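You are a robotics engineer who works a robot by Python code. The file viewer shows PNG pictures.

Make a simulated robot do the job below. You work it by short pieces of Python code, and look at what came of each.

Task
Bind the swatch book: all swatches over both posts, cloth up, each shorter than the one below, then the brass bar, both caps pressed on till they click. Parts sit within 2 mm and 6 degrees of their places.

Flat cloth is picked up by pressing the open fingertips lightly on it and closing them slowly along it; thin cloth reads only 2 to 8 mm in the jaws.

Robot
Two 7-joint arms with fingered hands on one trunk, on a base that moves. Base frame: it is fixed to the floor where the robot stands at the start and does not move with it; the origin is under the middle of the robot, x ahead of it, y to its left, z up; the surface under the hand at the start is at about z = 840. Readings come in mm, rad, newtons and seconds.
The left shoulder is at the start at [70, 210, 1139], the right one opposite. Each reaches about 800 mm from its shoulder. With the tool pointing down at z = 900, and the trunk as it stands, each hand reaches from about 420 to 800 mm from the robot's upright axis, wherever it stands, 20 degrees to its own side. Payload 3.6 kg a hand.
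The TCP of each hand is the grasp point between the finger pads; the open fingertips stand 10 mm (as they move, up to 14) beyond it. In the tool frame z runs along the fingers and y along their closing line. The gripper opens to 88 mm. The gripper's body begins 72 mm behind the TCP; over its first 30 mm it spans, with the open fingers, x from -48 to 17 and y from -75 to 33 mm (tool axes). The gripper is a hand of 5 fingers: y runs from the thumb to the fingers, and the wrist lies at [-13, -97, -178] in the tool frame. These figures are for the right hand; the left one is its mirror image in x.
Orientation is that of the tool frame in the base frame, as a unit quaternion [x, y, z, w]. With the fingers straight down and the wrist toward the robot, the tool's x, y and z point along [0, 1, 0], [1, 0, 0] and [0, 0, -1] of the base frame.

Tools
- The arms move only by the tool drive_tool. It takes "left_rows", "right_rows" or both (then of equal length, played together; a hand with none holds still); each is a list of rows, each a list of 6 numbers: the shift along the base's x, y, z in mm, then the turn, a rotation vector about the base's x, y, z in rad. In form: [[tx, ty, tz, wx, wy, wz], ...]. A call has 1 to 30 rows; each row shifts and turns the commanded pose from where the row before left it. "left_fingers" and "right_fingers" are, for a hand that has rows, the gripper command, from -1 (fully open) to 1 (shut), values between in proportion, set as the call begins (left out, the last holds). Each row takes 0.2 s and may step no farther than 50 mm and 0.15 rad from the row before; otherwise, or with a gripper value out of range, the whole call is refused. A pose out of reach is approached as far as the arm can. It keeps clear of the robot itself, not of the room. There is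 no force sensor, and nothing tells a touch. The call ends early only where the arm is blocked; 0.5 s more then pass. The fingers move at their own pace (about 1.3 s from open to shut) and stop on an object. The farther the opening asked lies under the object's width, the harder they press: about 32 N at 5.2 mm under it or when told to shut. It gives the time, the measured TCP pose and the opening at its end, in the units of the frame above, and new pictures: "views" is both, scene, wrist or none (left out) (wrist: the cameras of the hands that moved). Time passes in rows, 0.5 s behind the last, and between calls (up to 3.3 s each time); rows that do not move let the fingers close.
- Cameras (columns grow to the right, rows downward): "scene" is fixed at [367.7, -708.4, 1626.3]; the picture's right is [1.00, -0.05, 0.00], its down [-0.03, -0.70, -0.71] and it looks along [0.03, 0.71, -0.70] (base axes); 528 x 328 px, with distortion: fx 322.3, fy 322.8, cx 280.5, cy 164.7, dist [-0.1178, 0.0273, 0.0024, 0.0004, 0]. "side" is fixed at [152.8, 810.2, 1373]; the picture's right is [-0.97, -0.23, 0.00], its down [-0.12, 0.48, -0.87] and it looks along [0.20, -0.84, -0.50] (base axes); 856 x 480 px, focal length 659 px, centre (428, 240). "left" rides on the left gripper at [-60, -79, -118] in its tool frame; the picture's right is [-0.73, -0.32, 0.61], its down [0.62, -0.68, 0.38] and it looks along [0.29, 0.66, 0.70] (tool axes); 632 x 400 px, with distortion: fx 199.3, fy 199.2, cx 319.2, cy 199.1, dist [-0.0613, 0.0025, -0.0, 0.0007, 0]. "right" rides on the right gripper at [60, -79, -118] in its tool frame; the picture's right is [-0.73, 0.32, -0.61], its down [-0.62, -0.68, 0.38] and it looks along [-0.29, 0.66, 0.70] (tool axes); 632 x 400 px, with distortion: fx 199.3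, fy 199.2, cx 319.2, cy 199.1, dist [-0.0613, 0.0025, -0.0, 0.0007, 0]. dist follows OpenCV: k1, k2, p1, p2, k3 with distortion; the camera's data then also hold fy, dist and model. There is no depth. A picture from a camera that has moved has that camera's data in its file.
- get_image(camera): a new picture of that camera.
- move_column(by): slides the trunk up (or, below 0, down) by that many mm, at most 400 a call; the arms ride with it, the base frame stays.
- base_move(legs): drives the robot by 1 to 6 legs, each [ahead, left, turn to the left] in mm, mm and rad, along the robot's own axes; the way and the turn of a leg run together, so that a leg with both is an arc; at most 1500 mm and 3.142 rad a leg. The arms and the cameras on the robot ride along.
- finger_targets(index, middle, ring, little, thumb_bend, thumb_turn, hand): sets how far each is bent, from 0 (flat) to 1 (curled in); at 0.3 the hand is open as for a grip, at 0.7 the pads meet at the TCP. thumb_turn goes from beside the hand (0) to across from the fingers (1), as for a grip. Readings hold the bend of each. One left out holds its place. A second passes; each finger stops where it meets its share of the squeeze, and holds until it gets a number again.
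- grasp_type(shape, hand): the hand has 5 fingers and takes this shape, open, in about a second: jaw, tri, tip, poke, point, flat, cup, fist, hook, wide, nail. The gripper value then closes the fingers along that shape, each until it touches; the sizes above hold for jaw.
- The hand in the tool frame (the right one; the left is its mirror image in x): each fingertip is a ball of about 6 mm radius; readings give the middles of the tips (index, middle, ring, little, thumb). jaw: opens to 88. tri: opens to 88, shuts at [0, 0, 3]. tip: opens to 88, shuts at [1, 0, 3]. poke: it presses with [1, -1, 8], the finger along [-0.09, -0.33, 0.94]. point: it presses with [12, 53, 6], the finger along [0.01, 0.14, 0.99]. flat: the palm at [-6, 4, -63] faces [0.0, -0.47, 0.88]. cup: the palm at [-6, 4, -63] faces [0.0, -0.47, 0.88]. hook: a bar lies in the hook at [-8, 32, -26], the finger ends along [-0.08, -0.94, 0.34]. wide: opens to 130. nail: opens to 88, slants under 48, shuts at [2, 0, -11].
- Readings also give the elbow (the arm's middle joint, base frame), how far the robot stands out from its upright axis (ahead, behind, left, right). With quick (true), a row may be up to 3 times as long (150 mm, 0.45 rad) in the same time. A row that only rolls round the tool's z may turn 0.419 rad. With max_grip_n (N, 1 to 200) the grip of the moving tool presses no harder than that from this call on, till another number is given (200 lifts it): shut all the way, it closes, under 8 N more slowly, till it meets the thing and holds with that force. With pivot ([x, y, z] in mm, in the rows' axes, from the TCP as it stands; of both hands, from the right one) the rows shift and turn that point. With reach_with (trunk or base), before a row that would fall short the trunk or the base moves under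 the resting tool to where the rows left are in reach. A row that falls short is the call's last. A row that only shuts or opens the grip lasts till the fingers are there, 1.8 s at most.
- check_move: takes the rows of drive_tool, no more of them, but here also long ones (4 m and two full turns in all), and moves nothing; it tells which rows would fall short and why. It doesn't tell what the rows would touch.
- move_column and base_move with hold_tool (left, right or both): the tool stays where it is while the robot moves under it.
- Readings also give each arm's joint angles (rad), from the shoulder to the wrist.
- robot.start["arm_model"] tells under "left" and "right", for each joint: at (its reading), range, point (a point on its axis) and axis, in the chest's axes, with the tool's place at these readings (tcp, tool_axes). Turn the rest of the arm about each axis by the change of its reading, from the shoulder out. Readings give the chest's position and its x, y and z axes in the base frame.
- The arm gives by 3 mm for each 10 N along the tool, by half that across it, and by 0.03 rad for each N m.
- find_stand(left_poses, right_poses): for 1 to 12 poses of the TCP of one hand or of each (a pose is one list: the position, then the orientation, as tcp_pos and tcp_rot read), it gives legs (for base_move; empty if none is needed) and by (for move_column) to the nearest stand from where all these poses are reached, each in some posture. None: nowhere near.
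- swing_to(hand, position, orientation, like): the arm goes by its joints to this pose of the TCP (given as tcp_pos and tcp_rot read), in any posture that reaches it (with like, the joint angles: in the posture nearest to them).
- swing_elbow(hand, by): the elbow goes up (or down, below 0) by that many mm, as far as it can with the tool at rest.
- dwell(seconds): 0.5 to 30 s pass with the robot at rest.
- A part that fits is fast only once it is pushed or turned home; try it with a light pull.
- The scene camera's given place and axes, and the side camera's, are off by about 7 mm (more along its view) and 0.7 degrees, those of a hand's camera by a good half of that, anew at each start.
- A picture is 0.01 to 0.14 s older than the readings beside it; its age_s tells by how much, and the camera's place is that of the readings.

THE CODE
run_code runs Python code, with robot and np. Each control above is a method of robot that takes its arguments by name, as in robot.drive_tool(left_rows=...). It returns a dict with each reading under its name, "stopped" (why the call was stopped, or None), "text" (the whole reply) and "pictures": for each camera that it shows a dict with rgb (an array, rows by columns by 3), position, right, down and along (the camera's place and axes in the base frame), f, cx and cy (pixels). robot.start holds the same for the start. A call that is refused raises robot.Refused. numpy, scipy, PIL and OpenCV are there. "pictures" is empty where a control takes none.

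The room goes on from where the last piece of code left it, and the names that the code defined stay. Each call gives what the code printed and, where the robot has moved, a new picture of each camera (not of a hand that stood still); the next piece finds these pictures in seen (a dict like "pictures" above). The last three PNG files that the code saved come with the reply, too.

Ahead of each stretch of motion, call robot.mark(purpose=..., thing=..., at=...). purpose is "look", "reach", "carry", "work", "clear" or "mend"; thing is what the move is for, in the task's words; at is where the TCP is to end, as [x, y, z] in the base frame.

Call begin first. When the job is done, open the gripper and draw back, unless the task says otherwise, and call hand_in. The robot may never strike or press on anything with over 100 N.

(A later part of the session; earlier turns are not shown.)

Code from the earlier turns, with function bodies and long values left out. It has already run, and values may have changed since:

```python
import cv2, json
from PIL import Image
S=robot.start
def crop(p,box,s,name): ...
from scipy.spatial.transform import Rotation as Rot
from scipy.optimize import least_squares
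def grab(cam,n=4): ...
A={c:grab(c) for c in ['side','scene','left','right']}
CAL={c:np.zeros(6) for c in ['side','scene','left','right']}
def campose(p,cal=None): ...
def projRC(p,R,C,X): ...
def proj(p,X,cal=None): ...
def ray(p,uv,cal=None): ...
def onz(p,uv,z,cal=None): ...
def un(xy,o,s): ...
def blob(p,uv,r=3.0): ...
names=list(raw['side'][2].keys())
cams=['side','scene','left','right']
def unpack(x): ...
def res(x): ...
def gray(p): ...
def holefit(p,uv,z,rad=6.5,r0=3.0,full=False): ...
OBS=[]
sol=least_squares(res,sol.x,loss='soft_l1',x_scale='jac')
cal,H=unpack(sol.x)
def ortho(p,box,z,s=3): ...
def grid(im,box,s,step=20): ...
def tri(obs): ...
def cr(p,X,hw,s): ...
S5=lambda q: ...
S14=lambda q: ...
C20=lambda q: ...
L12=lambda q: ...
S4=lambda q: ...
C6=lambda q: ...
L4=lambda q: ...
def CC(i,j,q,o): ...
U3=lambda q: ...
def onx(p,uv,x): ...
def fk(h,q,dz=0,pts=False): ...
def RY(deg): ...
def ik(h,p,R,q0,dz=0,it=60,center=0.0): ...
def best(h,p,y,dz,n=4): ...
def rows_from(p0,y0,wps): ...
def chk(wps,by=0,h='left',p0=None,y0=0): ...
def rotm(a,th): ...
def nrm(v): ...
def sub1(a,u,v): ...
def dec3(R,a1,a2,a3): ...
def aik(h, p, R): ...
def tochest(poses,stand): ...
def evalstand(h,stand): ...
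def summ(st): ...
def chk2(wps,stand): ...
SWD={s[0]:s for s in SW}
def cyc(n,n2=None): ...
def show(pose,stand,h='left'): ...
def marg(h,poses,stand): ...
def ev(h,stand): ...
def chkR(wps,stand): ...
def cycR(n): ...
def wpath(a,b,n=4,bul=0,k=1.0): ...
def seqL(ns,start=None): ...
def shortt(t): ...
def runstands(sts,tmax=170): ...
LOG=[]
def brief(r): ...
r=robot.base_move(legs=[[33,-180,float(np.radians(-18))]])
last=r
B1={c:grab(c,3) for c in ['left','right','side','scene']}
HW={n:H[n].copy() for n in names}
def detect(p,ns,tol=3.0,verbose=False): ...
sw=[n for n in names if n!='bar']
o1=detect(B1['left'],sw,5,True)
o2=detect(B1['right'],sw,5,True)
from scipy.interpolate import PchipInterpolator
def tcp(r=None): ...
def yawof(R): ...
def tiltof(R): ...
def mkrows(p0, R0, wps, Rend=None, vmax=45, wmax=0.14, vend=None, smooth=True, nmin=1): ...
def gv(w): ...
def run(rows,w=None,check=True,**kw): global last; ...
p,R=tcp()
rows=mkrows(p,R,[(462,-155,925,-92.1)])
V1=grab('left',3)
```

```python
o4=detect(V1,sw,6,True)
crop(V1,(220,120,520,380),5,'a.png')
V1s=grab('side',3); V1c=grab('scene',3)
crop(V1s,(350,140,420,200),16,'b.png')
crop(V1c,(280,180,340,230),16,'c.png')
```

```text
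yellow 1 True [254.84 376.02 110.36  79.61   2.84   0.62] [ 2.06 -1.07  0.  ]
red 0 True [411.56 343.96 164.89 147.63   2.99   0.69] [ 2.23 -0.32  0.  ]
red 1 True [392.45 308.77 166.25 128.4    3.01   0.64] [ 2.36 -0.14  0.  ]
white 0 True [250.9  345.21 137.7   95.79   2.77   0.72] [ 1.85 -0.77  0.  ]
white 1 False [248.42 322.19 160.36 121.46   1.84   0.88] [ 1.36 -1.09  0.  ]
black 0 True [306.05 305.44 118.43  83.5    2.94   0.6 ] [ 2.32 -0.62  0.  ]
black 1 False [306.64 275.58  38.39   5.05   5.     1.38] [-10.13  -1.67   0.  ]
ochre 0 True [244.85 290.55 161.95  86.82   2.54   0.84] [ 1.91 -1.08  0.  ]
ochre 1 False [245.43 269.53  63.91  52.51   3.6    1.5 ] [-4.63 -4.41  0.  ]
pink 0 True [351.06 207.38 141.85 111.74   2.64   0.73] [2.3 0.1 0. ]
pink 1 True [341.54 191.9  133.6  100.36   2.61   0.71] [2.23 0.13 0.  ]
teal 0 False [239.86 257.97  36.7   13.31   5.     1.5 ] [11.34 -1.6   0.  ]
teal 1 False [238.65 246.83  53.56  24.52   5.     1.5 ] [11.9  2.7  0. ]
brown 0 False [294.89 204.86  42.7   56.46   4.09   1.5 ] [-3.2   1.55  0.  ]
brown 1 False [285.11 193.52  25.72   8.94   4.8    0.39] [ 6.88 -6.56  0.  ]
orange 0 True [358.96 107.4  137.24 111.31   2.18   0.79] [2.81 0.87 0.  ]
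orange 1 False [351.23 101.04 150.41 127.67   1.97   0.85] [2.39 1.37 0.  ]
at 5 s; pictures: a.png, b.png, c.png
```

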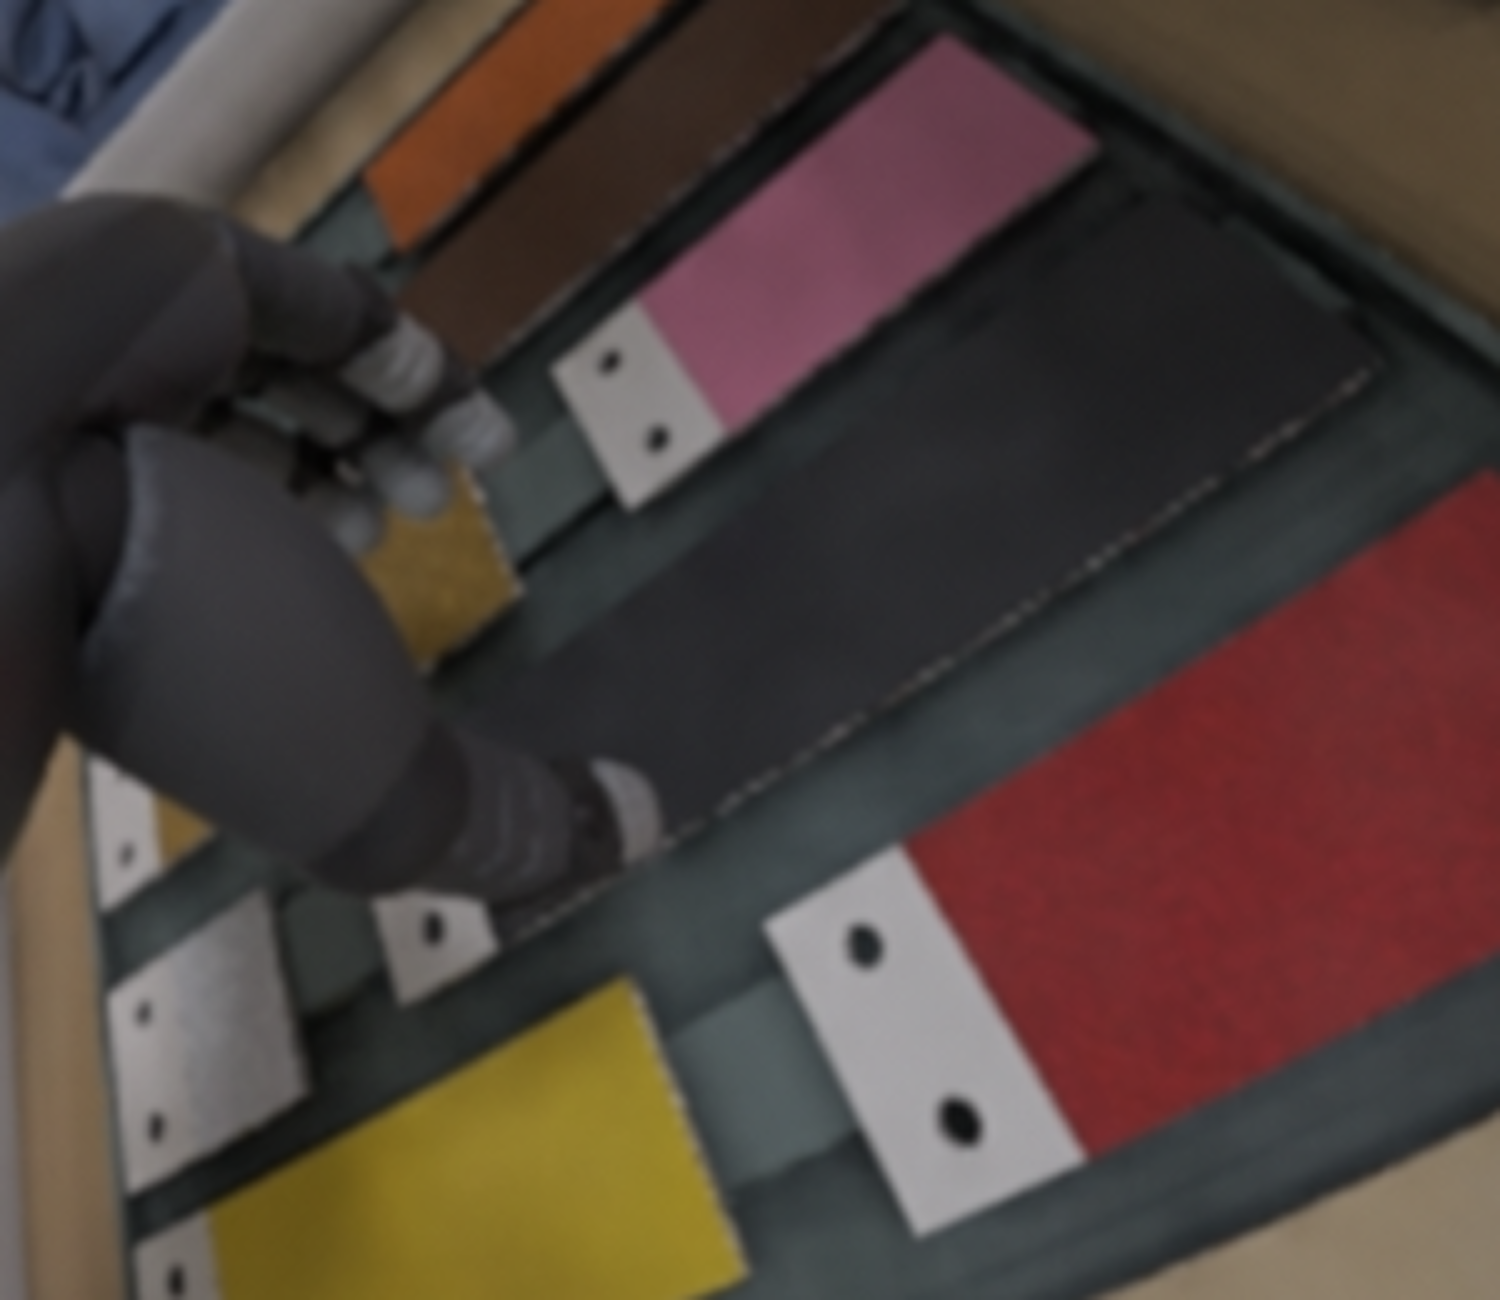

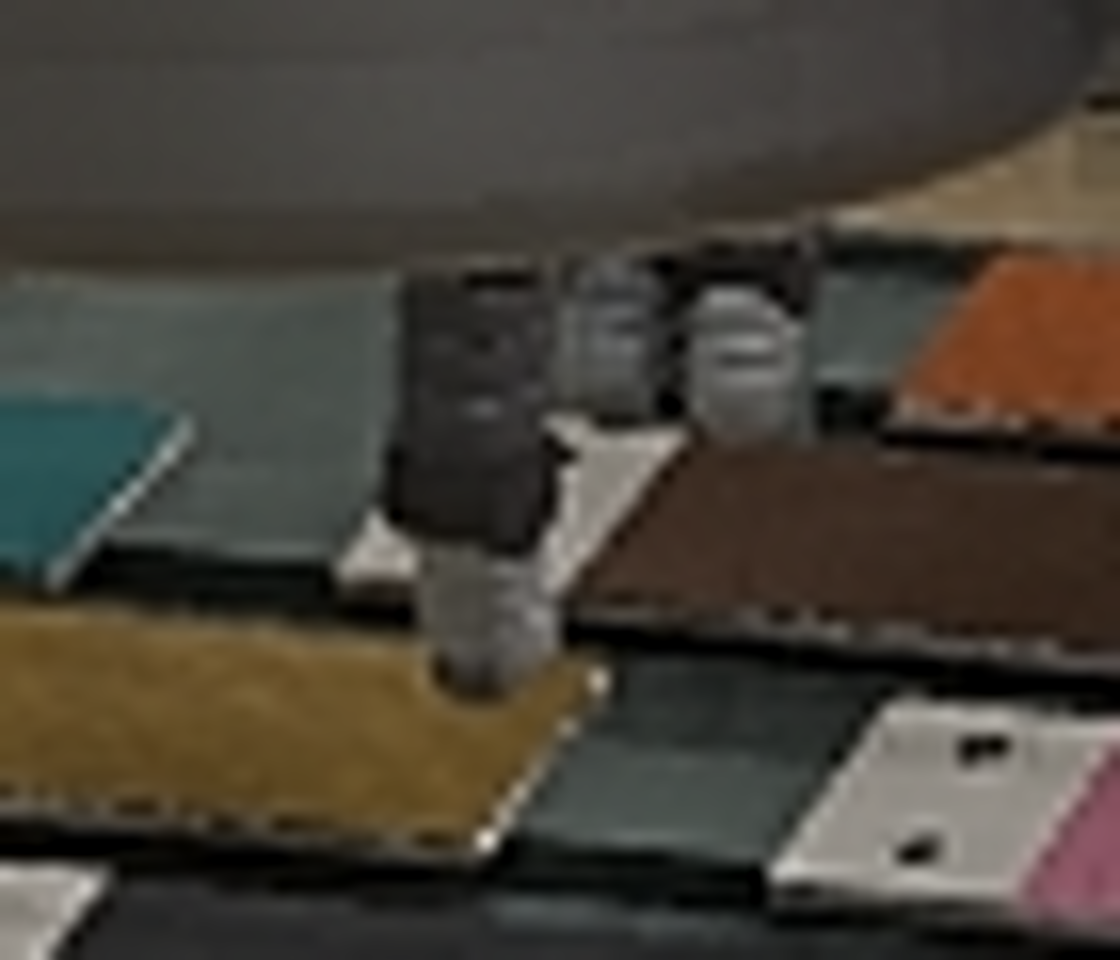

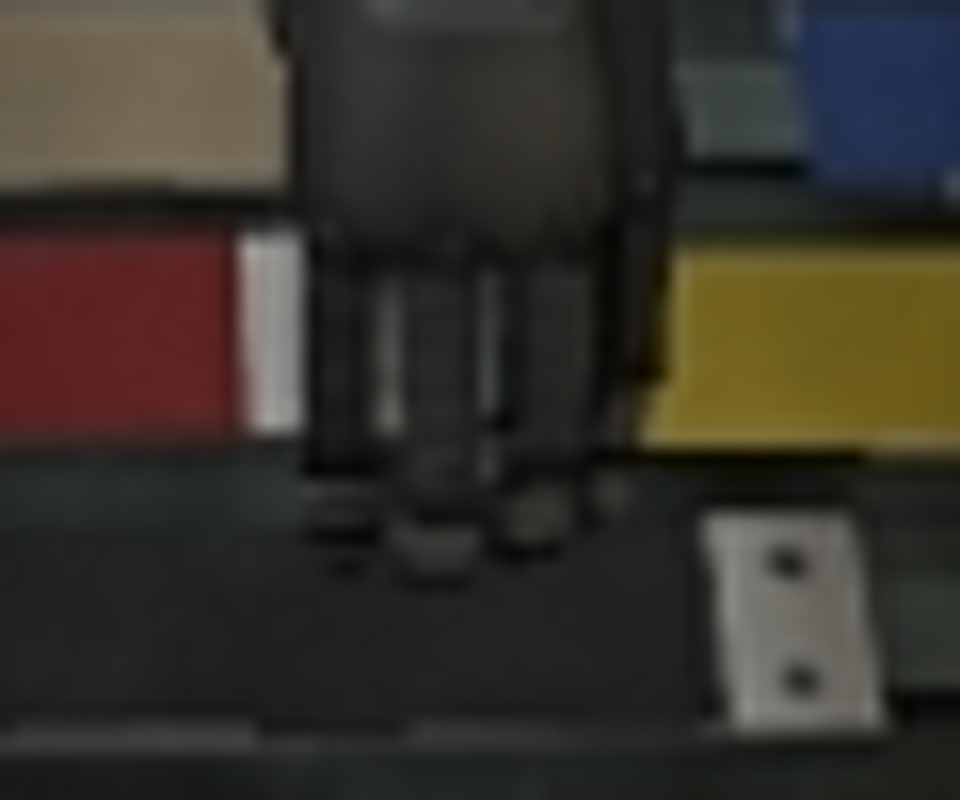

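```python
def setread(p,r): p['r']=r; return p
for c in ('left','right'): setread(A[c],S); setread(B1[c],LOG[0])
setread(V1,last)
ALL=OBS+[o for o in o1+o2+o4]
def views_of(obs):
    vs=[]
    for o in obs:
        if o[0]['name'] in('left','right') and not any(o[0] is v for v in vs): vs.append(o[0])
    return vs
def pose_v(p,cal,d=None,pre=None):
    R,C=campose(p,cal)
    if d is not None:
        t=np.array(p['r'][p['name']+'_tcp_pos']); Rd=Rot.from_rotvec(d[:3]).as_matrix(); R=Rd@R; C=Rd@(C-t)+t+d[3:]
    if pre is not None:
        Rd=Rot.from_rotvec([0,0,pre[2]]).as_matrix(); R=Rd@R; C=Rd@C+[pre[0],pre[1],0]
    return R,C
def bundle(obs,x00,sp=0.7,sr=0.002,extra=None):
    vs=views_of(obs); n0=27+3*len(names)
    grp={}
    for p,n,i,u in obs: grp.setdefault(id(p),[p,[],[]]); grp[id(p)][1].append((n,i)); grp[id(p)][2].append(u)
    def f(x):
        cal,Hh=unpack(x); pre=x[n0:n0+3]; r=[]
        for k,(p,ni,us) in grp.items():
            j=[a for a,v in enumerate(vs) if v is p]
            d=x[n0+3+6*j[0]:n0+9+6*j[0]] if j else None
            RC=pose_v(p,cal[p['name']],d,pre if (j and p['r'] is S) else None)
            r+=list(((projRC(p,*RC,np.array([Hh[n][i] for n,i in ni]))-np.array(us))/0.13).ravel())
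        for c in cams:
            k=1 if c in('side','scene') else .55
            r+=list(cal[c][:3]/(0.008*k))+list(cal[c][3:]/(np.array([4,4,7])*k))
        r+=list(pre/[3,3,.003])
        for j in range(len(vs)): d=x[n0+3+6*j:n0+9+6*j]; r+=list(d[:3]/sr)+list(d[3:]/sp)
        if extra: r+=list(extra(x,cal,Hh,vs))
        return np.array(r)
    x0=np.r_[x00[:n0],np.zeros(3+6*len(vs))]
    s=least_squares(f,x0,loss='soft_l1',x_scale='jac')
    cal,Hh=unpack(s.x); sd_=np.sqrt(np.diag(np.linalg.inv(s.jac.T@s.jac)))
    print('rms',np.sqrt(np.mean(f(s.x)[:2*len(obs)]**2))*.13,'z,zb,sp',s.x[24:27],'+-',sd_[24:27],'pre',s.x[n0:n0+2],np.degrees(s.x[n0+2]))
    for i,c in enumerate(cams): print(c,np.degrees(cal[c][:3]),cal[c][3:],'+-',sd_[6*i+3:6*i+6])
    for j,v in enumerate(vs): d=s.x[n0+3+6*j:n0+9+6*j]; v['d']=d; print('  view',v['name'],v['r']['t'],np.degrees(d[:3]),d[3:])
    return s.x,cal,Hh
xb,cal,Hh=bundle(ALL,sol.x)
for c in cams: CAL[c]=cal[c].copy()
HW={n:Hh[n].copy() for n in names}
print(HW['black'])
def tipsW(r,h='left'):
    R=Rot.from_quat(r[h+'_tcp_rot']).as_matrix(); return np.array(r[h+'_fingertips'])@R.T+r[h+'_tcp_pos']
def overlay(p,box,s,balls=(),pts=(),lines=(),gam=.7):
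    x0,y0,x1,y1=box; im=cv2.resize(p['rgb'][y0:y1,x0:x1],None,fx=s,fy=s,interpolation=cv2.INTER_CUBIC); im=(255*(im/255.)**gam).astype(np.uint8)
    R,C=campose(p); T=lambda X:np.round(((proj(p,X)-[x0,y0]+.5)*s-.5)*16).astype(np.int32)
    for X,rad in balls:
        v=nrm(X-C); e1=nrm(np.cross(v,R[:,1])); e2=np.cross(v,e1); a=np.linspace(0,2*np.pi,40)[:,None]
        cv2.polylines(im,[T(X+rad*(np.cos(a)*e1+np.sin(a)*e2))],True,(255,0,0),1,cv2.LINE_AA,4)
    for X in pts: cv2.circle(im,tuple(int(v) for v in T(np.array(X,float))),32,(0,255,0),-1,cv2.LINE_AA,4)
    for Ls in lines: cv2.polylines(im,[T(np.array(Ls,float))],False,(0,255,255),1,cv2.LINE_AA,4)
    return im
tb=lambda r,h='left':[(X,6) for X in tipsW(r,h)]
Image.fromarray(np.hstack([overlay(V1,(270,170,370,310),7,tb(last)),overlay(A['left'],(270,170,370,330),7,tb(S))[:980]])).save('a.png')
Image.fromarray(np.hstack([overlay(V1s,(360,150,410,195),16,tb(last)),overlay(V1c,(285,185,330,230),16,tb(last))])).save('b.png')
Image.fromarray(np.vstack([overlay(A['side'],(170,115,295,160),12,tb(S)),overlay(B1['side'],(270,35,395,80),12,tb(LOG[0]))])).save('c.png')
```

```text
rms 0.08986795523175914 z,zb,sp [859.91 857.07  26.91] +- [2.09 2.12 0.09] pre [ 1.44 -0.99] -0.07366701956174074
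side [-0.1  -0.31  0.64] [-2.07  0.94 -2.5 ] +- [2.65 1.96 3.31]
scene [ 0.14  0.18 -0.52] [ 3.21 -0.81 -2.95] +- [2.36 2.   2.75]
left [ 0.1   0.1  -0.19] [-0.27 -1.49  1.65] +- [1.26 1.06 1.54]
right [-0.16  0.1  -0.12] [0.23 0.8  1.9 ] +- [1.56 1.48 1.81]
  view right 0.0 [-0.05 -0.    0.01] [ 0.2   0.07 -0.18]
  view left 0.0 [ 0.06 -0.01 -0.07] [-0.12 -0.13 -0.06]
  view left 2.0 [-0.08 -0.02  0.08] [ 0.23  0.2  -0.2 ]
  view right 2.0 [ 0.01  0.01 -0.02] [-0.25 -0.08  0.12]
  view left 5.0 [ 0.05  0.04 -0.  ] [-0.18 -0.1   0.31]
[[ 544.35 -144.05  859.91]
 [ 543.35 -170.94  859.91]]
at 5 s; pictures: a.png, b.png, c.png
```

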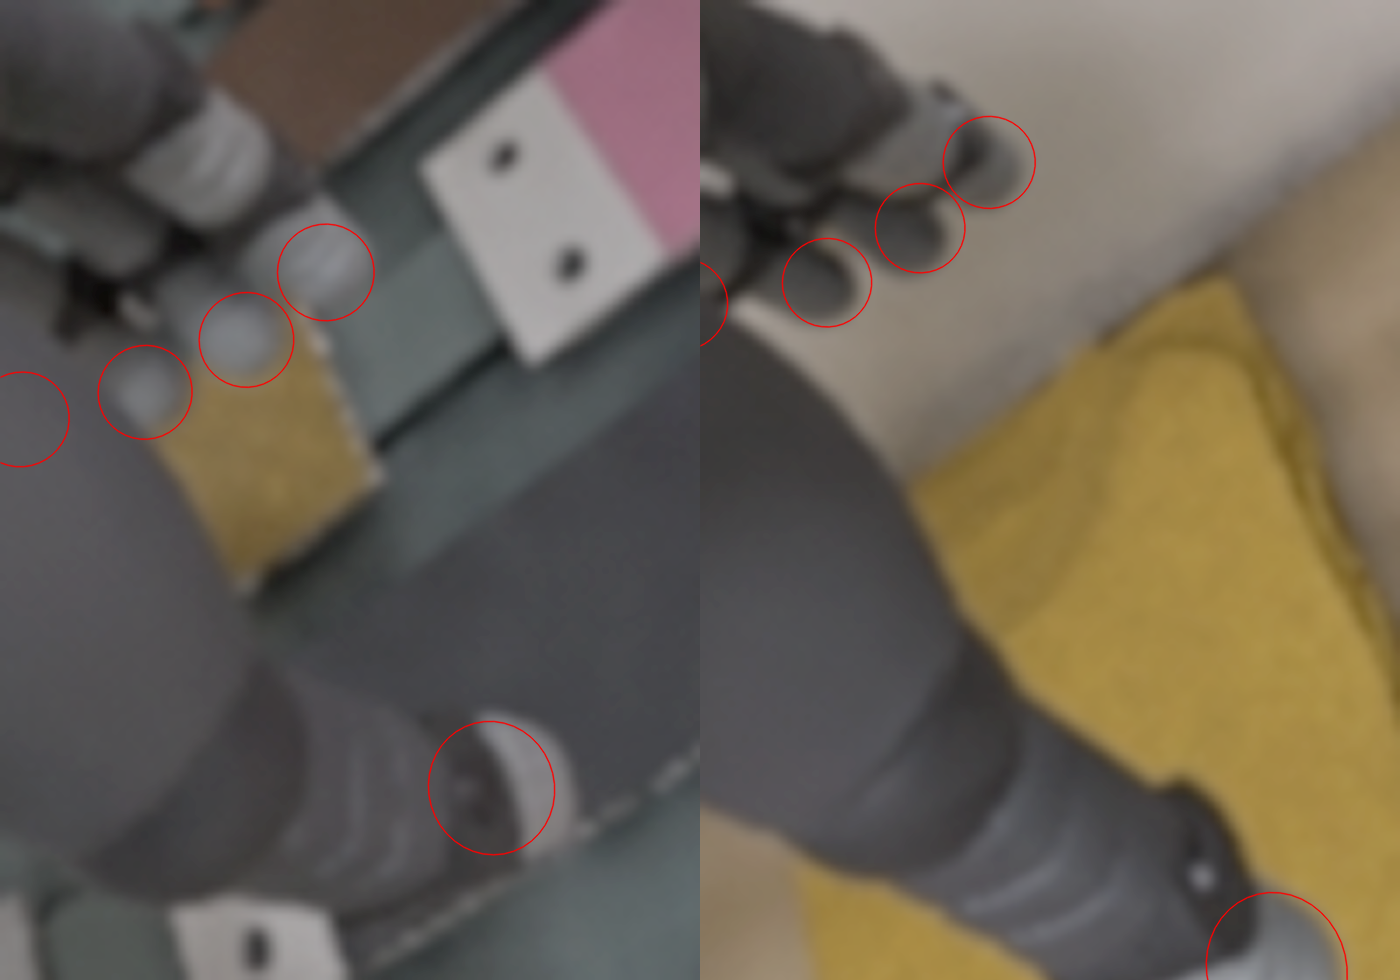

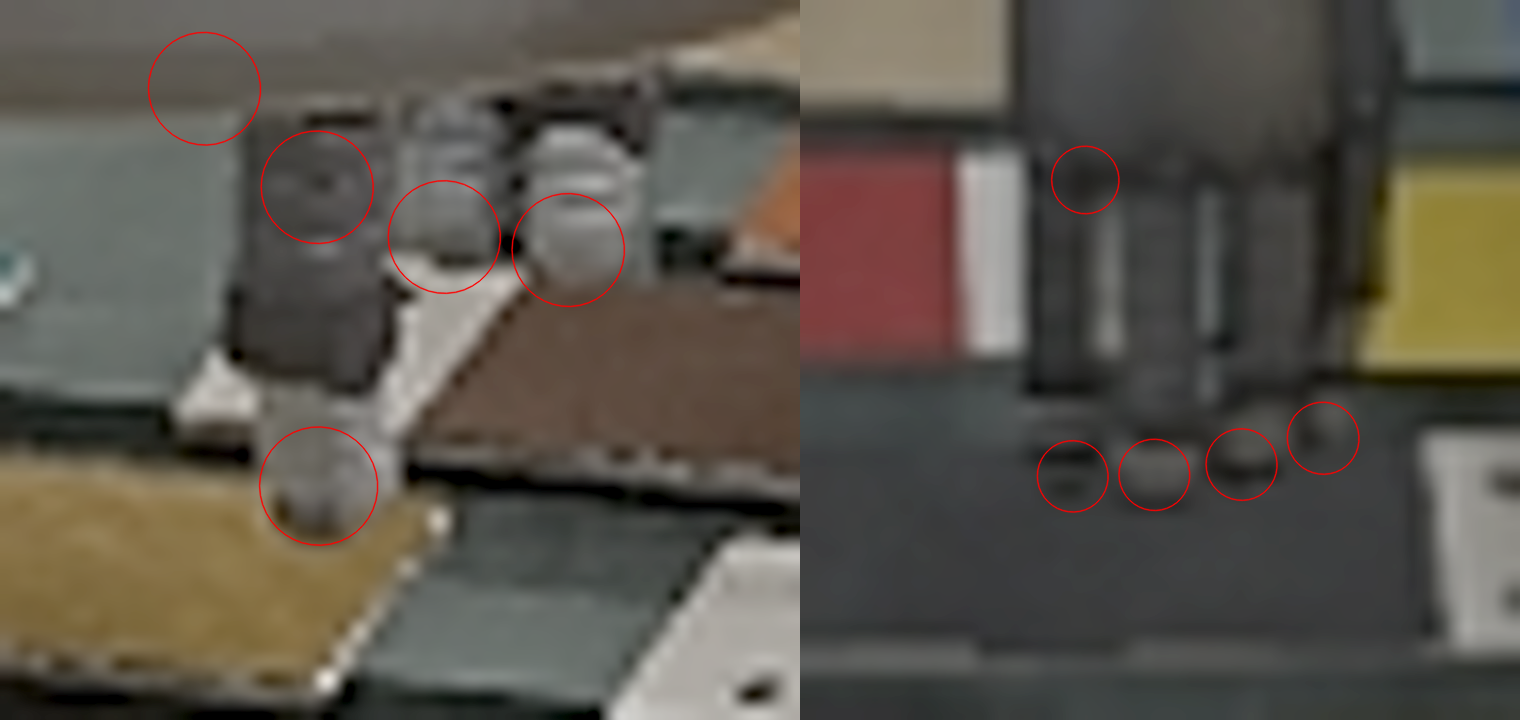

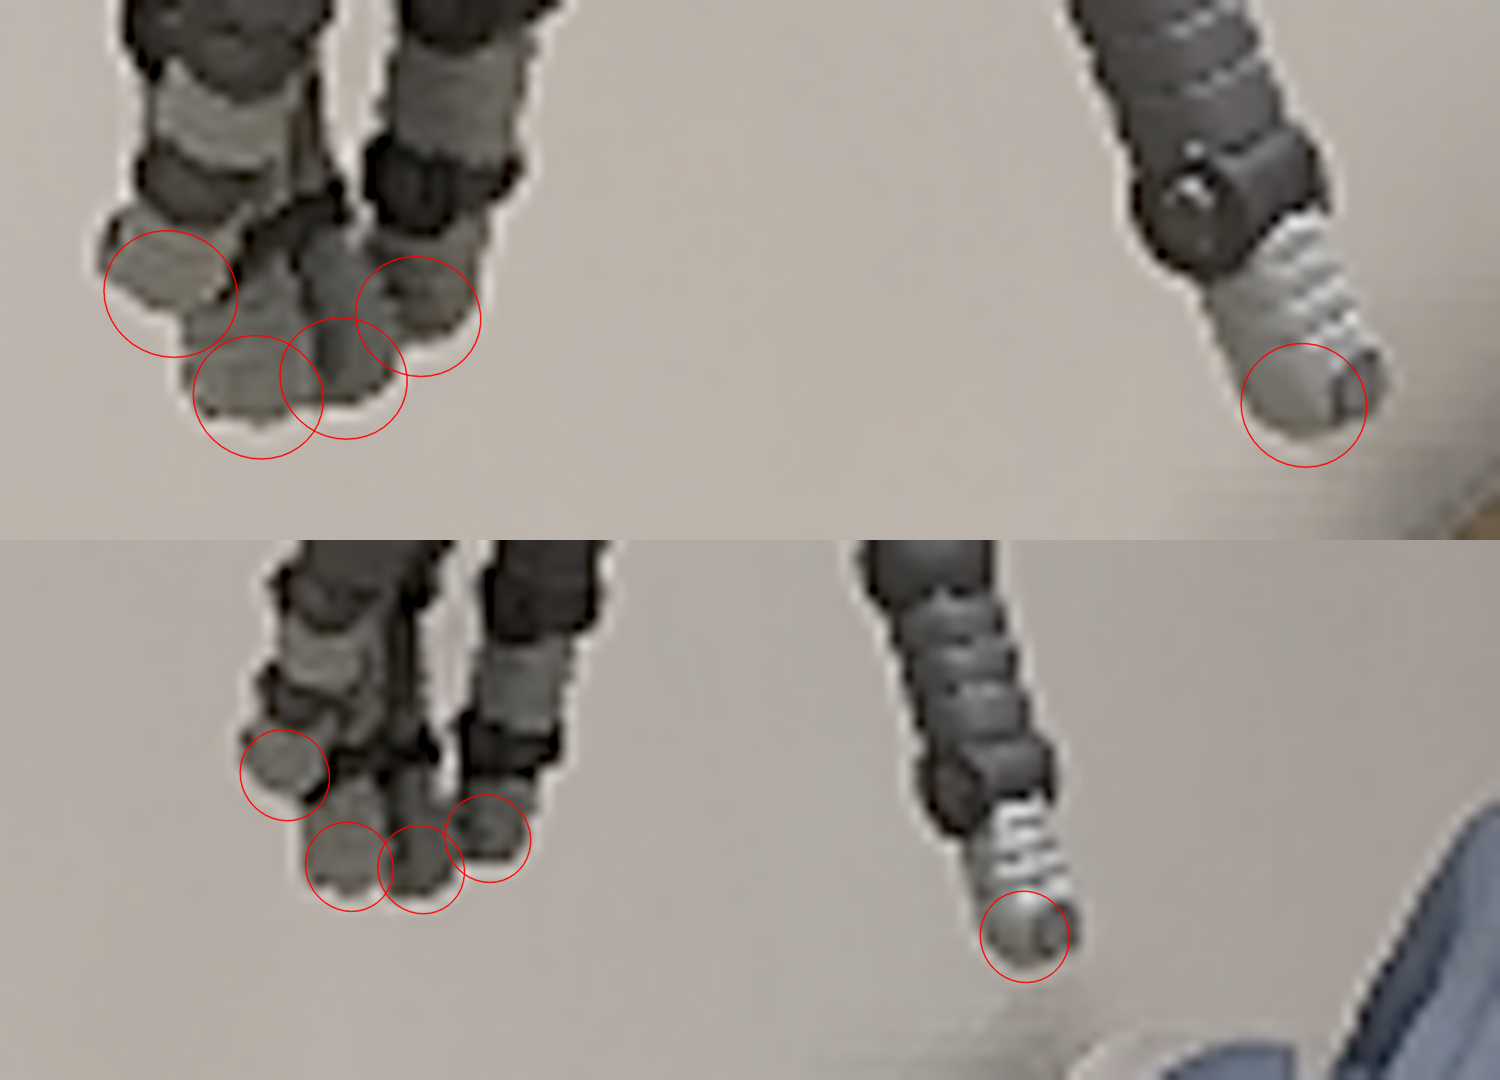

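```python
from scipy.ndimage import map_coordinates
xb,cal,Hh=bundle(ALL,xb,extra=lambda x,c,h,v:[(x[24]-858.7)/0.3])
for c in cams: CAL[c]=cal[c].copy()
HW={n:Hh[n].copy() for n in names}; ZT=xb[24]; SP=xb[26]
LEN=dict(black=219,grey=209,brown=198,tan=187,cream=177,ochre=165,yellow=154,orange=144,red=132,pink=122,purple=111,blue=99,teal=89,green=78,white=68)
HD=14.5; HB=14.5; WID=48.0; TH=2.5
def trayT(n):
    a,b=HW[n]; m=(a+b)/2; ey=nrm(a-b)*(-1 if SWD[n][4] else 1); ex=np.cross(ey,[0,0,1.]); return np.array([ex,ey,[0,0,1.]]).T,m
HANDPOLY=np.array([(0,175),(110,195),(200,160),(262,154),(296,170),(326,197),(327,212),(298,234),(312,262),(346,268),(357,281),(353,296),(322,304),(284,302),(236,272),(215,310),(175,342),(175,400),(0,400)],np.int32)
HANDMASK=cv2.fillPoly(np.zeros((400,632),np.uint8),[HANDPOLY],1)
def edge_pts(L,W=None,hd=None,hb=None):
    W=W or WID; hd=hd or HD; hb=hb or HB; E=[]
    xs=np.r_[np.arange(-(L-hd)+4,-hb-3,3.),np.arange(-hb+4,hd-3,2.)]
    for x in xs:
        for sg in (1,-1): E.append((x,sg*W/2,0,sg,{1:0,-1:1}[sg]+(5 if x>-hb else 0)))
    for y in np.arange(-W/2+4,W/2-3,2.):
        E+=[(hd,y,1,0,2),(-hb,y,-1,0,3),(-(L-hd),y,-1,0,4)]
    return np.array(E)   # x,y,nx,ny,kind 0/1 sides,2 end,3 boundary,4 tail,5/6 header sides
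def find_edges(p,R,t,E,rng_=3.0,mask=None,RC=None,mincon=10):
    RC=RC or campose(p); pr=lambda X:projRC(p,*RC,X)
    X=np.c_[E[:,:2],np.zeros(len(E))]@R.T+t; Tn=np.c_[-E[:,3],E[:,2],np.zeros(len(E))]@R.T; No=np.c_[E[:,2:4],np.zeros(len(E))]@R.T
    u=pr(X); tg=nrm(pr(X+Tn)-u); n=np.c_[tg[:,1],-tg[:,0]]; n*=np.sign(((pr(X+No)-u)*n).sum(1))[:,None]
    im=p['avg'] if 'avg' in p else p['rgb'].astype(np.float32); h,w=im.shape[:2]
    s=np.arange(-rng_-2.5,rng_+2.51,.25); out=np.full((len(E),2),np.nan); con=np.zeros(len(E))
    cosang=nrm(X-RC[1])@RC[0][:,2]
    for i in range(len(E)):
        P_=u[i]+s[:,None]*n[i]
        if cosang[i]<.4 or P_.min()<2 or P_[:,0].max()>w-3 or P_[:,1].max()>h-3: continue
        if mask is not None and mask[P_[6:-6,1].astype(int),P_[6:-6,0].astype(int)].any(): continue
        v=np.mean([np.stack([map_coordinates(im[...,c],[P_[:,1]+k*tg[i,1],P_[:,0]+k*tg[i,0]],order=1) for c in range(3)],1) for k in (-1,0,1)],0)
        g=np.linalg.norm(v[4:]-v[:-4],axis=1); sg=s[2:-2]
        m=np.abs(sg)<=rng_; k=np.where(m)[0][g[m].argmax()]
        if abs(sg[k])>rng_-.2: continue
        lo,hi=max(k-6,0),min(k+7,len(g)); ww=np.clip(g[lo:hi]-.4*g[k],0,None)
        if g[k]*2<mincon: continue
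        out[i]=u[i]+n[i]*(ww*sg[lo:hi]).sum()/ww.sum(); con[i]=g[k]
    near=((RC[1]-X)*No).sum(1)>0
    return out,n,con,near
def edge_report(p,n,RC=None,mask=None):
    R,t=trayT(n); E=edge_pts(LEN[n]); RC=RC or campose(p)
    uv,nn,con,near=find_edges(p,R,t,E,2.5,mask,RC); o=[]
    for k in range(7):
        m=(E[:,4]==k)&np.isfinite(uv[:,0])
        if m.sum()<5: o.append('   --     '); continue
        X=np.c_[E[m,:2],np.zeros(m.sum())]@R.T+t; No=np.c_[E[m,2:4],np.zeros(m.sum())]@R.T
        u=projRC(p,*RC,X); k_=((projRC(p,*RC,X+No)-u)*nn[m]).sum(1); d=((uv[m]-u)*nn[m]).sum(1)/k_
        o.append('%5.2f%s(%.1f)'%(np.median(d),'n' if near[m].mean()>.5 else 'f',np.std(d)))
    return ' '.join(o)
def RCv(p): return pose_v(p,CAL[p['name']],p.get('d'),xb[27+3*len(names):][:3] if p.get('r') is S else None)
print('             +y side    -y side    end       boundary    tail      hdr+y      hdr-y')
for p,ns,mk in [(V1,['black','red','pink','yellow'],HANDMASK),(A['right'],list(LEN),None),(A['scene'],['red','pink','orange','ochre','blue'],None)]:
    for n in ns: print('%-6s %-6s'%(p['name'],n),edge_report(p,n,RCv(p),mk))
```

```text
rms 0.08979483577593987 z,zb,sp [858.72 855.88  26.93] +- [0.3  0.39 0.09] pre [ 1.35 -0.77] -0.07375487496696488
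side [-0.1  -0.32  0.64] [-1.85  1.96 -2.8 ] +- [2.6  0.84 3.29]
scene [ 0.14  0.18 -0.53] [ 3.27 -0.14 -2.97] +- [2.38 1.61 2.74]
left [ 0.1  0.1 -0.2] [ 0.29 -1.22  2.32] +- [0.78 0.94 1.01]
right [-0.15  0.1  -0.12] [-0.02  1.31  2.62] +- [1.49 1.23 1.32]
  view right 0.0 [-0.05 -0.01  0.01] [ 0.18  0.09 -0.21]
  view left 0.0 [ 0.06 -0.01 -0.07] [-0.11 -0.14 -0.05]
  view left 2.0 [-0.09 -0.02  0.08] [ 0.24  0.16 -0.17]
  view right 2.0 [ 0.01  0.01 -0.02] [-0.27 -0.11  0.11]
  view left 5.0 [ 0.05  0.03 -0.  ] [-0.16 -0.04  0.21]
             +y side    -y side    end       boundary    tail      hdr+y      hdr-y
left   black   0.18n(0.6)  0.69f(0.2) -0.01f(0.1)    --       0.59f(0.5)  0.35n(0.1)    --     
left   red    -0.01f(0.1)  0.04f(0.1) -0.13f(0.1) -0.51n(0.0)  0.00f(0.1)  0.05f(0.0)  0.19f(0.0)
left   pink    1.27n(0.5)  0.57f(0.1) -0.09f(0.1) -0.69n(0.1) -0.87f(0.1)  0.48n(0.1)  0.74f(0.1)
left   yellow  0.48f(0.1) -0.04f(0.2) -0.13f(0.2) -0.15n(0.1)  1.28n(0.3)    --       0.52f(0.1)
right  black  -0.83f(0.4)  0.73n(1.2)  0.05f(0.1) -0.41n(0.1)  0.87f(0.3)  0.22f(0.1)  0.03n(0.1)
right  grey    1.11n(0.7)  0.34f(0.2) -0.28n(0.4) -0.18f(0.0)    --       0.89n(0.2)  0.38f(0.1)
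right  brown  -0.95n(0.7)  0.82f(0.4) -0.08f(0.1) -0.39n(0.1)  2.05f(1.1)  0.12n(0.1)  0.23f(0.1)
right  tan    -0.28f(0.3)  1.15n(0.3)  0.01f(0.1) -0.86n(0.1) -0.17f(0.1)  0.35f(0.1)  0.19n(0.1)
right  cream   0.38n(0.2)  0.69f(0.2)    --         --      -0.32f(0.2)    --         --     
right  ochre   0.45f(0.1) -0.38f(0.2) -0.21f(0.2) -0.57n(0.2)  0.94n(0.2)  0.51f(0.1) -0.20f(0.2)
right  yellow  0.55f(0.1)  0.06n(0.2)  0.29f(0.1) -0.56n(0.2)  0.69n(0.3)  0.26f(0.1)  0.28n(0.1)
right  orange  0.01f(1.8)  0.77n(0.5) -0.63f(0.1) -0.30f(0.1) -0.60f(0.4)  0.37f(0.1)  0.23n(0.0)
right  red    -0.23f(0.1)  0.96n(0.4) -0.04f(0.1) -0.63n(0.0) -0.01f(0.1)  0.09f(0.0)  0.53n(0.1)
right  pink   -0.18f(0.1)  0.24f(0.1) -0.13f(0.1) -0.78n(0.1) -0.94f(0.1)  0.05f(0.1)  0.14f(0.1)
right  purple  2.40n(0.6)  4.05f(0.8)  0.54n(0.3)  0.17f(0.1)    --       0.53n(0.2)  0.50f(0.1)
right  blue   -0.82f(0.4)  2.16n(0.5) -0.15f(0.2) -0.11n(0.2) -0.49n(1.5)  0.30f(0.1)  0.51n(0.1)
right  teal    1.11n(0.6) -0.65f(0.7)  0.51f(0.3) -0.27n(0.2) -1.38n(1.7)  0.61n(0.1) -0.19f(0.1)
right  green   2.30n(0.1) -0.18f(0.1)    --         --       1.30f(1.1)    --         --     
right  white   0.41f(0.1)  0.04n(0.1)  0.03f(0.2) -1.75n(1.1) -0.49n(0.3)  0.34f(0.1)  0.05n(0.1)
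scene  red    -0.01f(3.7)  2.45n(0.6) -0.23f(0.2) -0.30n(0.2)  0.45f(0.3)  0.24f(0.1)  0.02n(0.0)
scene  pink    0.30f(0.1)  0.60n(0.4) -0.22f(0.2) -0.52n(0.3)  0.30f(0.9)  0.14f(0.1) -0.36n(0.1)
scene  orange -0.74n(0.8) -0.02f(0.1) -1.03f(0.3) -0.83n(0.2) -0.56f(0.2)  0.76n(0.1)  0.16f(0.1)
scene  ochre  -0.01f(0.5)  0.69n(0.5)  0.36f(0.2) -0.67n(0.2) -0.10n(0.2) -0.27f(0.5)  0.38n(0.0)
scene  blue    0.39f(0.2)  4.68n(1.8) -0.03f(0.4) -0.16n(0.2)  1.62n(0.7)  1.03f(0.0)  2.19n(0.3)
at 5 s; pictures: none, as the robot has not moved
```

```python
WID=48.4; HD=14.45; HB=14.0
HOLES=np.array([[0,SP/2,0],[0,-SP/2,0]])
def holes_in(p,R,t,mask=None,RC=None,tol=2.5):
    out=[]; RC=RC or campose(p)
    for i in (0,1):
        X=R@HOLES[i]+t; u0=projRC(p,*RC,X); h,w=p['rgb'].shape[:2]
        if not(6<u0[0]<w-7 and 6<u0[1]<h-7): continue
        if mask is not None and mask[int(u0[1])-3:int(u0[1])+4,int(u0[0])-3:int(u0[0])+4].any(): continue
        try: q=holefit(p,u0,X[2],full=True); q=holefit(p,q[:2],X[2],full=True)
        except Exception: continue
        if q[2]>60 and q[3]>0.2*q[2] and 2.0<q[4]<3.8 and np.linalg.norm(q[:2]-u0)<tol+1: out.append((i,q[:2]))
    return out
def fit_sw(views,n,R0,t0,sig=(.02,.02,.1,10,10,1.),rngs=(4,2.5,1.5),verbose=True,kinds=None):
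    # views: (picture,mask,RC); prior about (R0,t0): rotation (world rotvec) and shift sigmas
    x=np.zeros(7); L=LEN[n]; sig=np.r_[sig,0.7]
    pose=lambda x:(Rot.from_rotvec(x[:3]).as_matrix()@R0,t0+x[3:6])
    for rg in rngs:
        R,t=pose(x); D=[]
        for p,mk,RC in views:
            RC=RC or campose(p); E=edge_pts(L); E2=E.copy(); E2[E[:,4]==4,0]-=x[6]
            uv,nn,con,near=find_edges(p,R,t,E2,rg,mk,RC); ok=np.isfinite(uv[:,0])
            if kinds is not None: ok&=np.isin(E[:,4],kinds)
            if n=='white': ok&=E[:,4]!=3
            cl=np.isin(E[:,4],(0,1,4))
            s=np.where(near&cl,1.5,np.where(near&(E[:,4]!=3),.6,.4))*np.clip(25/np.maximum(con,1),1,3)
            E=E.copy(); E[:,:2]+=E[:,2:4]*np.where(near&cl,.6,0)[:,None]
            D.append((p,RC,E[ok],uv[ok],nn[ok],s[ok],holes_in(p,R,t,mk,RC,rg)))
        def f(x):
            R,t=pose(x); r=[x/sig]
            for p,RC,E,uv,nn,s,hs in D:
                X=np.c_[E[:,0]-x[6]*(E[:,4]==4),E[:,1],np.zeros(len(E))]@R.T+t
                r.append(((projRC(p,*RC,X)-uv)*nn).sum(1)/s)
                for i,u in hs: r.append((projRC(p,*RC,R@HOLES[i]+t)-u)/.12)
            return np.concatenate(r)
        so=least_squares(f,x,loss='cauchy',f_scale=1.5,x_scale=[.01,.01,.01,1,1,1,1]); x=so.x
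    R,t=pose(x); sd_=np.sqrt(np.diag(np.linalg.inv(so.jac.T@so.jac+np.diag(1/sig**2)*1e-3)))
    if verbose: print(n,'t',t,'yaw %.2f'%np.degrees(np.arctan2(R[1,0],R[0,0])),'head up %.2f roll %.2f'%(np.degrees(np.arcsin(R[2,0])),np.degrees(np.arcsin(R[2,1]))),'dL %.1f'%x[6],'sd',np.r_[np.degrees(sd_[:3]),sd_[3:6]],'n',[(len(d[2]),len(d[6])) for d in D],'med',np.median(np.abs(f(x)[7:])).round(2))
    return R,t
def outline(n,R,t):
    L=LEN[n]; w=WID/2; ln=lambda a,b:np.linspace(a,b,20)@R.T+t
    c=[(HD,w,0),(HD,-w,0),(HD-L,-w,0),(HD-L,w,0)]; a=np.linspace(0,2*np.pi,20)
    return [ln(c[i],c[(i+1)%4]) for i in range(4)]+[ln((-HB,w,0),(-HB,-w,0))]+[(h+3*np.c_[np.cos(a),np.sin(a),0*a])@R.T+t for h in HOLES]
FLAT=(1e-4,1e-4,.1,10,10,.01)
TR={}
for n in LEN:
    vs=[(A['right'],None,RCv(A['right'])),(A['side'],None,None)]
    if n in('black','red','pink','yellow'): vs.append((V1,HANDMASK,RCv(V1)))
    R,t=trayT(n); print('%.2f'%np.degrees(np.arctan2(R[1,0],R[0,0])),t,end=' -> ')
    TR[n]=fit_sw(vs,n,R,t,FLAT,(2.5,1.5))
Rb_,tb_=fit_sw([(V1,HANDMASK,None)],'black',*TR['black'],FLAT)
```

```text
-2.12 [ 543.94 -157.55  858.72] -> black t [ 544.01 -157.5   858.72] yaw -1.65 head up 0.00 roll -0.00 dL 0.8 sd [0.01 0.01 0.06 0.08 0.09 0.01] n [(199, 2), (163, 2), (83, 0)] med 0.22
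178.25 [469.35  38.88 858.72] -> grey t [469.46  38.87 858.72] yaw 178.35 head up 0.00 roll -0.00 dL 0.7 sd [0.01 0.01 0.06 0.07 0.08 0.01] n [(196, 2), (150, 2)] med 0.25
-2.06 [ 515.47 -288.65  858.72] -> brown t [ 515.43 -288.62  858.73] yaw -1.48 head up -0.00 roll -0.00 dL 2.0 sd [0.01 0.01 0.11 0.09 0.12 0.01] n [(188, 2), (123, 2)] med 0.21
-1.92 [520.73 -25.58 858.72] -> tan t [520.95 -25.51 858.72] yaw -1.63 head up 0.00 roll -0.00 dL 0.1 sd [0.01 0.01 0.06 0.08 0.09 0.01] n [(187, 2), (163, 2)] med 0.16
178.05 [360.58 104.78 858.72] -> cream t [360.4  104.8  858.72] yaw 178.30 head up 0.00 roll -0.00 dL -0.2 sd [0.01 0.01 0.08 0.11 0.14 0.01] n [(85, 0), (181, 2)] med 0.15
-1.53 [ 642.13 -226.4   858.72] -> ochre t [ 642.22 -226.16  858.72] yaw -1.63 head up -0.00 roll -0.00 dL 0.4 sd [0.01 0.01 0.08 0.11 0.11 0.01] n [(173, 2), (143, 2)] med 0.22
-1.47 [645.56 -95.8  858.72] -> yellow t [645.73 -95.95 858.72] yaw -1.72 head up 0.00 roll 0.00 dL 0.6 sd [0.01 0.01 0.04 0.08 0.07 0.01] n [(165, 1), (156, 1), (112, 1)] med 0.22
178.12 [ 350.15 -346.61  858.72] -> orange t [ 350.3  -346.62  858.72] yaw 177.97 head up -0.00 roll 0.00 dL -0.8 sd [0.01 0.01 0.17 0.07 0.11 0.01] n [(151, 2), (137, 2)] med 0.29
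-1.88 [462.22 -86.26 858.72] -> red t [462.22 -86.33 858.72] yaw -1.81 head up 0.00 roll -0.00 dL -0.0 sd [0.01 0.01 0.04 0.04 0.04 0.01] n [(151, 2), (118, 2), (151, 2)] med 0.21
-1.75 [ 443.37 -219.32  858.72] -> pink t [ 443.43 -219.43  858.72] yaw -1.64 head up -0.00 roll -0.00 dL -0.9 sd [0.01 0.01 0.07 0.05 0.07 0.01] n [(143, 2), (137, 2), (137, 2)] med 0.28
178.33 [569.96 100.74 858.72] -> purple t [570.15 100.77 858.73] yaw 179.04 head up -0.00 roll -0.00 dL 2.9 sd [0.01 0.01 0.23 0.1  0.11 0.01] n [(88, 2), (124, 2)] med 0.59
-2.59 [649.   -31.06 858.72] -> blue t [649.05 -31.15 858.72] yaw -1.76 head up 0.00 roll 0.00 dL 0.2 sd [0.01 0.01 0.18 0.09 0.11 0.01] n [(129, 2), (115, 2)] med 0.24
-1.31 [ 635.74 -283.78  858.72] -> teal t [ 635.86 -283.51  858.72] yaw -1.66 head up 0.00 roll -0.00 dL -0.1 sd [0.01 0.01 0.32 0.11 0.15 0.01] n [(121, 2), (121, 2)] med 0.22
178.29 [358.54  42.28 858.72] -> green t [358.54  42.2  858.72] yaw 178.28 head up 0.00 roll -0.00 dL -0.4 sd [0.01 0.01 0.23 0.08 0.15 0.01] n [(28, 0), (103, 2)] med 0.26
-1.63 [ 644.3  -155.41  858.72] -> white t [ 644.48 -155.3   858.72] yaw -1.63 head up 0.00 roll -0.00 dL -0.4 sd [0.01 0.01 0.32 0.15 0.13 0.01] n [(86, 2), (85, 2)] med 0.13
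black t [ 544.06 -157.39  858.72] yaw -1.84 head up 0.00 roll -0.00 dL 0.4 sd [0.01 0.01 0.11 0.22 0.18 0.01] n [(97, 0)] med 0.1
at 5 s; pictures: none, as the robot has not moved
```

```python
LEN=dict(black=219.6,grey=209.3,brown=198.5,tan=187.2,cream=176.6,ochre=165.5,yellow=154.6,orange=143.4,red=132.2,pink=121.3,purple=110.5,blue=99.4,teal=88.8,green=77.7,white=67.4)
for n in LEN:
    R,t=TR[n]; TR[n]=(Rot.from_euler('z',-1.66+(180 if SWD[n][4] else 0),degrees=True).as_matrix(),t)
def grasp_xy(n,s): R,t=TR[n]; return (t-R[:,0]*s)[:2]
g=grasp_xy('black',70); print(g)
robot.mark(purpose='reach',thing='black swatch (the longest)',at=[float(g[0]),float(g[1]),860.5])
p,R=tcp()
run(mkrows(p,R,[(g[0],g[1],875,-91.66)],vmax=25),w=52)
V2=setread(grab('left',3),last)
Rb_,tb_=fit_sw([(V2,HANDMASK,None)],'black',*TR['black'],FLAT)
for n in ('red','pink'): fit_sw([(V2,HANDMASK,None)],n,*TR[n],(.02,.02,.1,10,10,10)); print(TR[n][1])
Image.fromarray(overlay(V2,(220,100,560,380),4,tb(last),lines=outline('black',Rb_,tb_))).save('a.png')
```

```text
[ 474.04 -155.47]
t 7.0 None [ 472.  -156.7  875.1] yaw -91.72 tilt [ 0.11 -0.  ] w 53.4 q [ 1.67  1.11 -1.98  2.03  1.8  -0.68 -0.56] el [ 369.  194. 1145.] chest 1141.5
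black t [ 544.47 -156.93  858.72] yaw -1.73 head up -0.00 roll 0.00 dL 2.4 sd [0.01 0.01 0.1  0.16 0.19 0.01] n [(101, 0)] med 0.1
red t [463.23 -86.33 857.71] yaw -1.86 head up 0.21 roll -0.10 dL 0.6 sd [0.36 0.17 0.04 0.07 0.04 0.16] n [(144, 2)] med 0.14
[462.22 -86.33 858.72]
pink t [ 444.42 -220.29  857.62] yaw -1.82 head up -0.01 roll -0.98 dL 0.4 sd [0.33 0.21 0.21 0.13 0.63 0.6 ] n [(126, 2)] med 0.2
[ 443.43 -219.43  858.72]
at 7 s; pictures: scene, left, side, a.png
```

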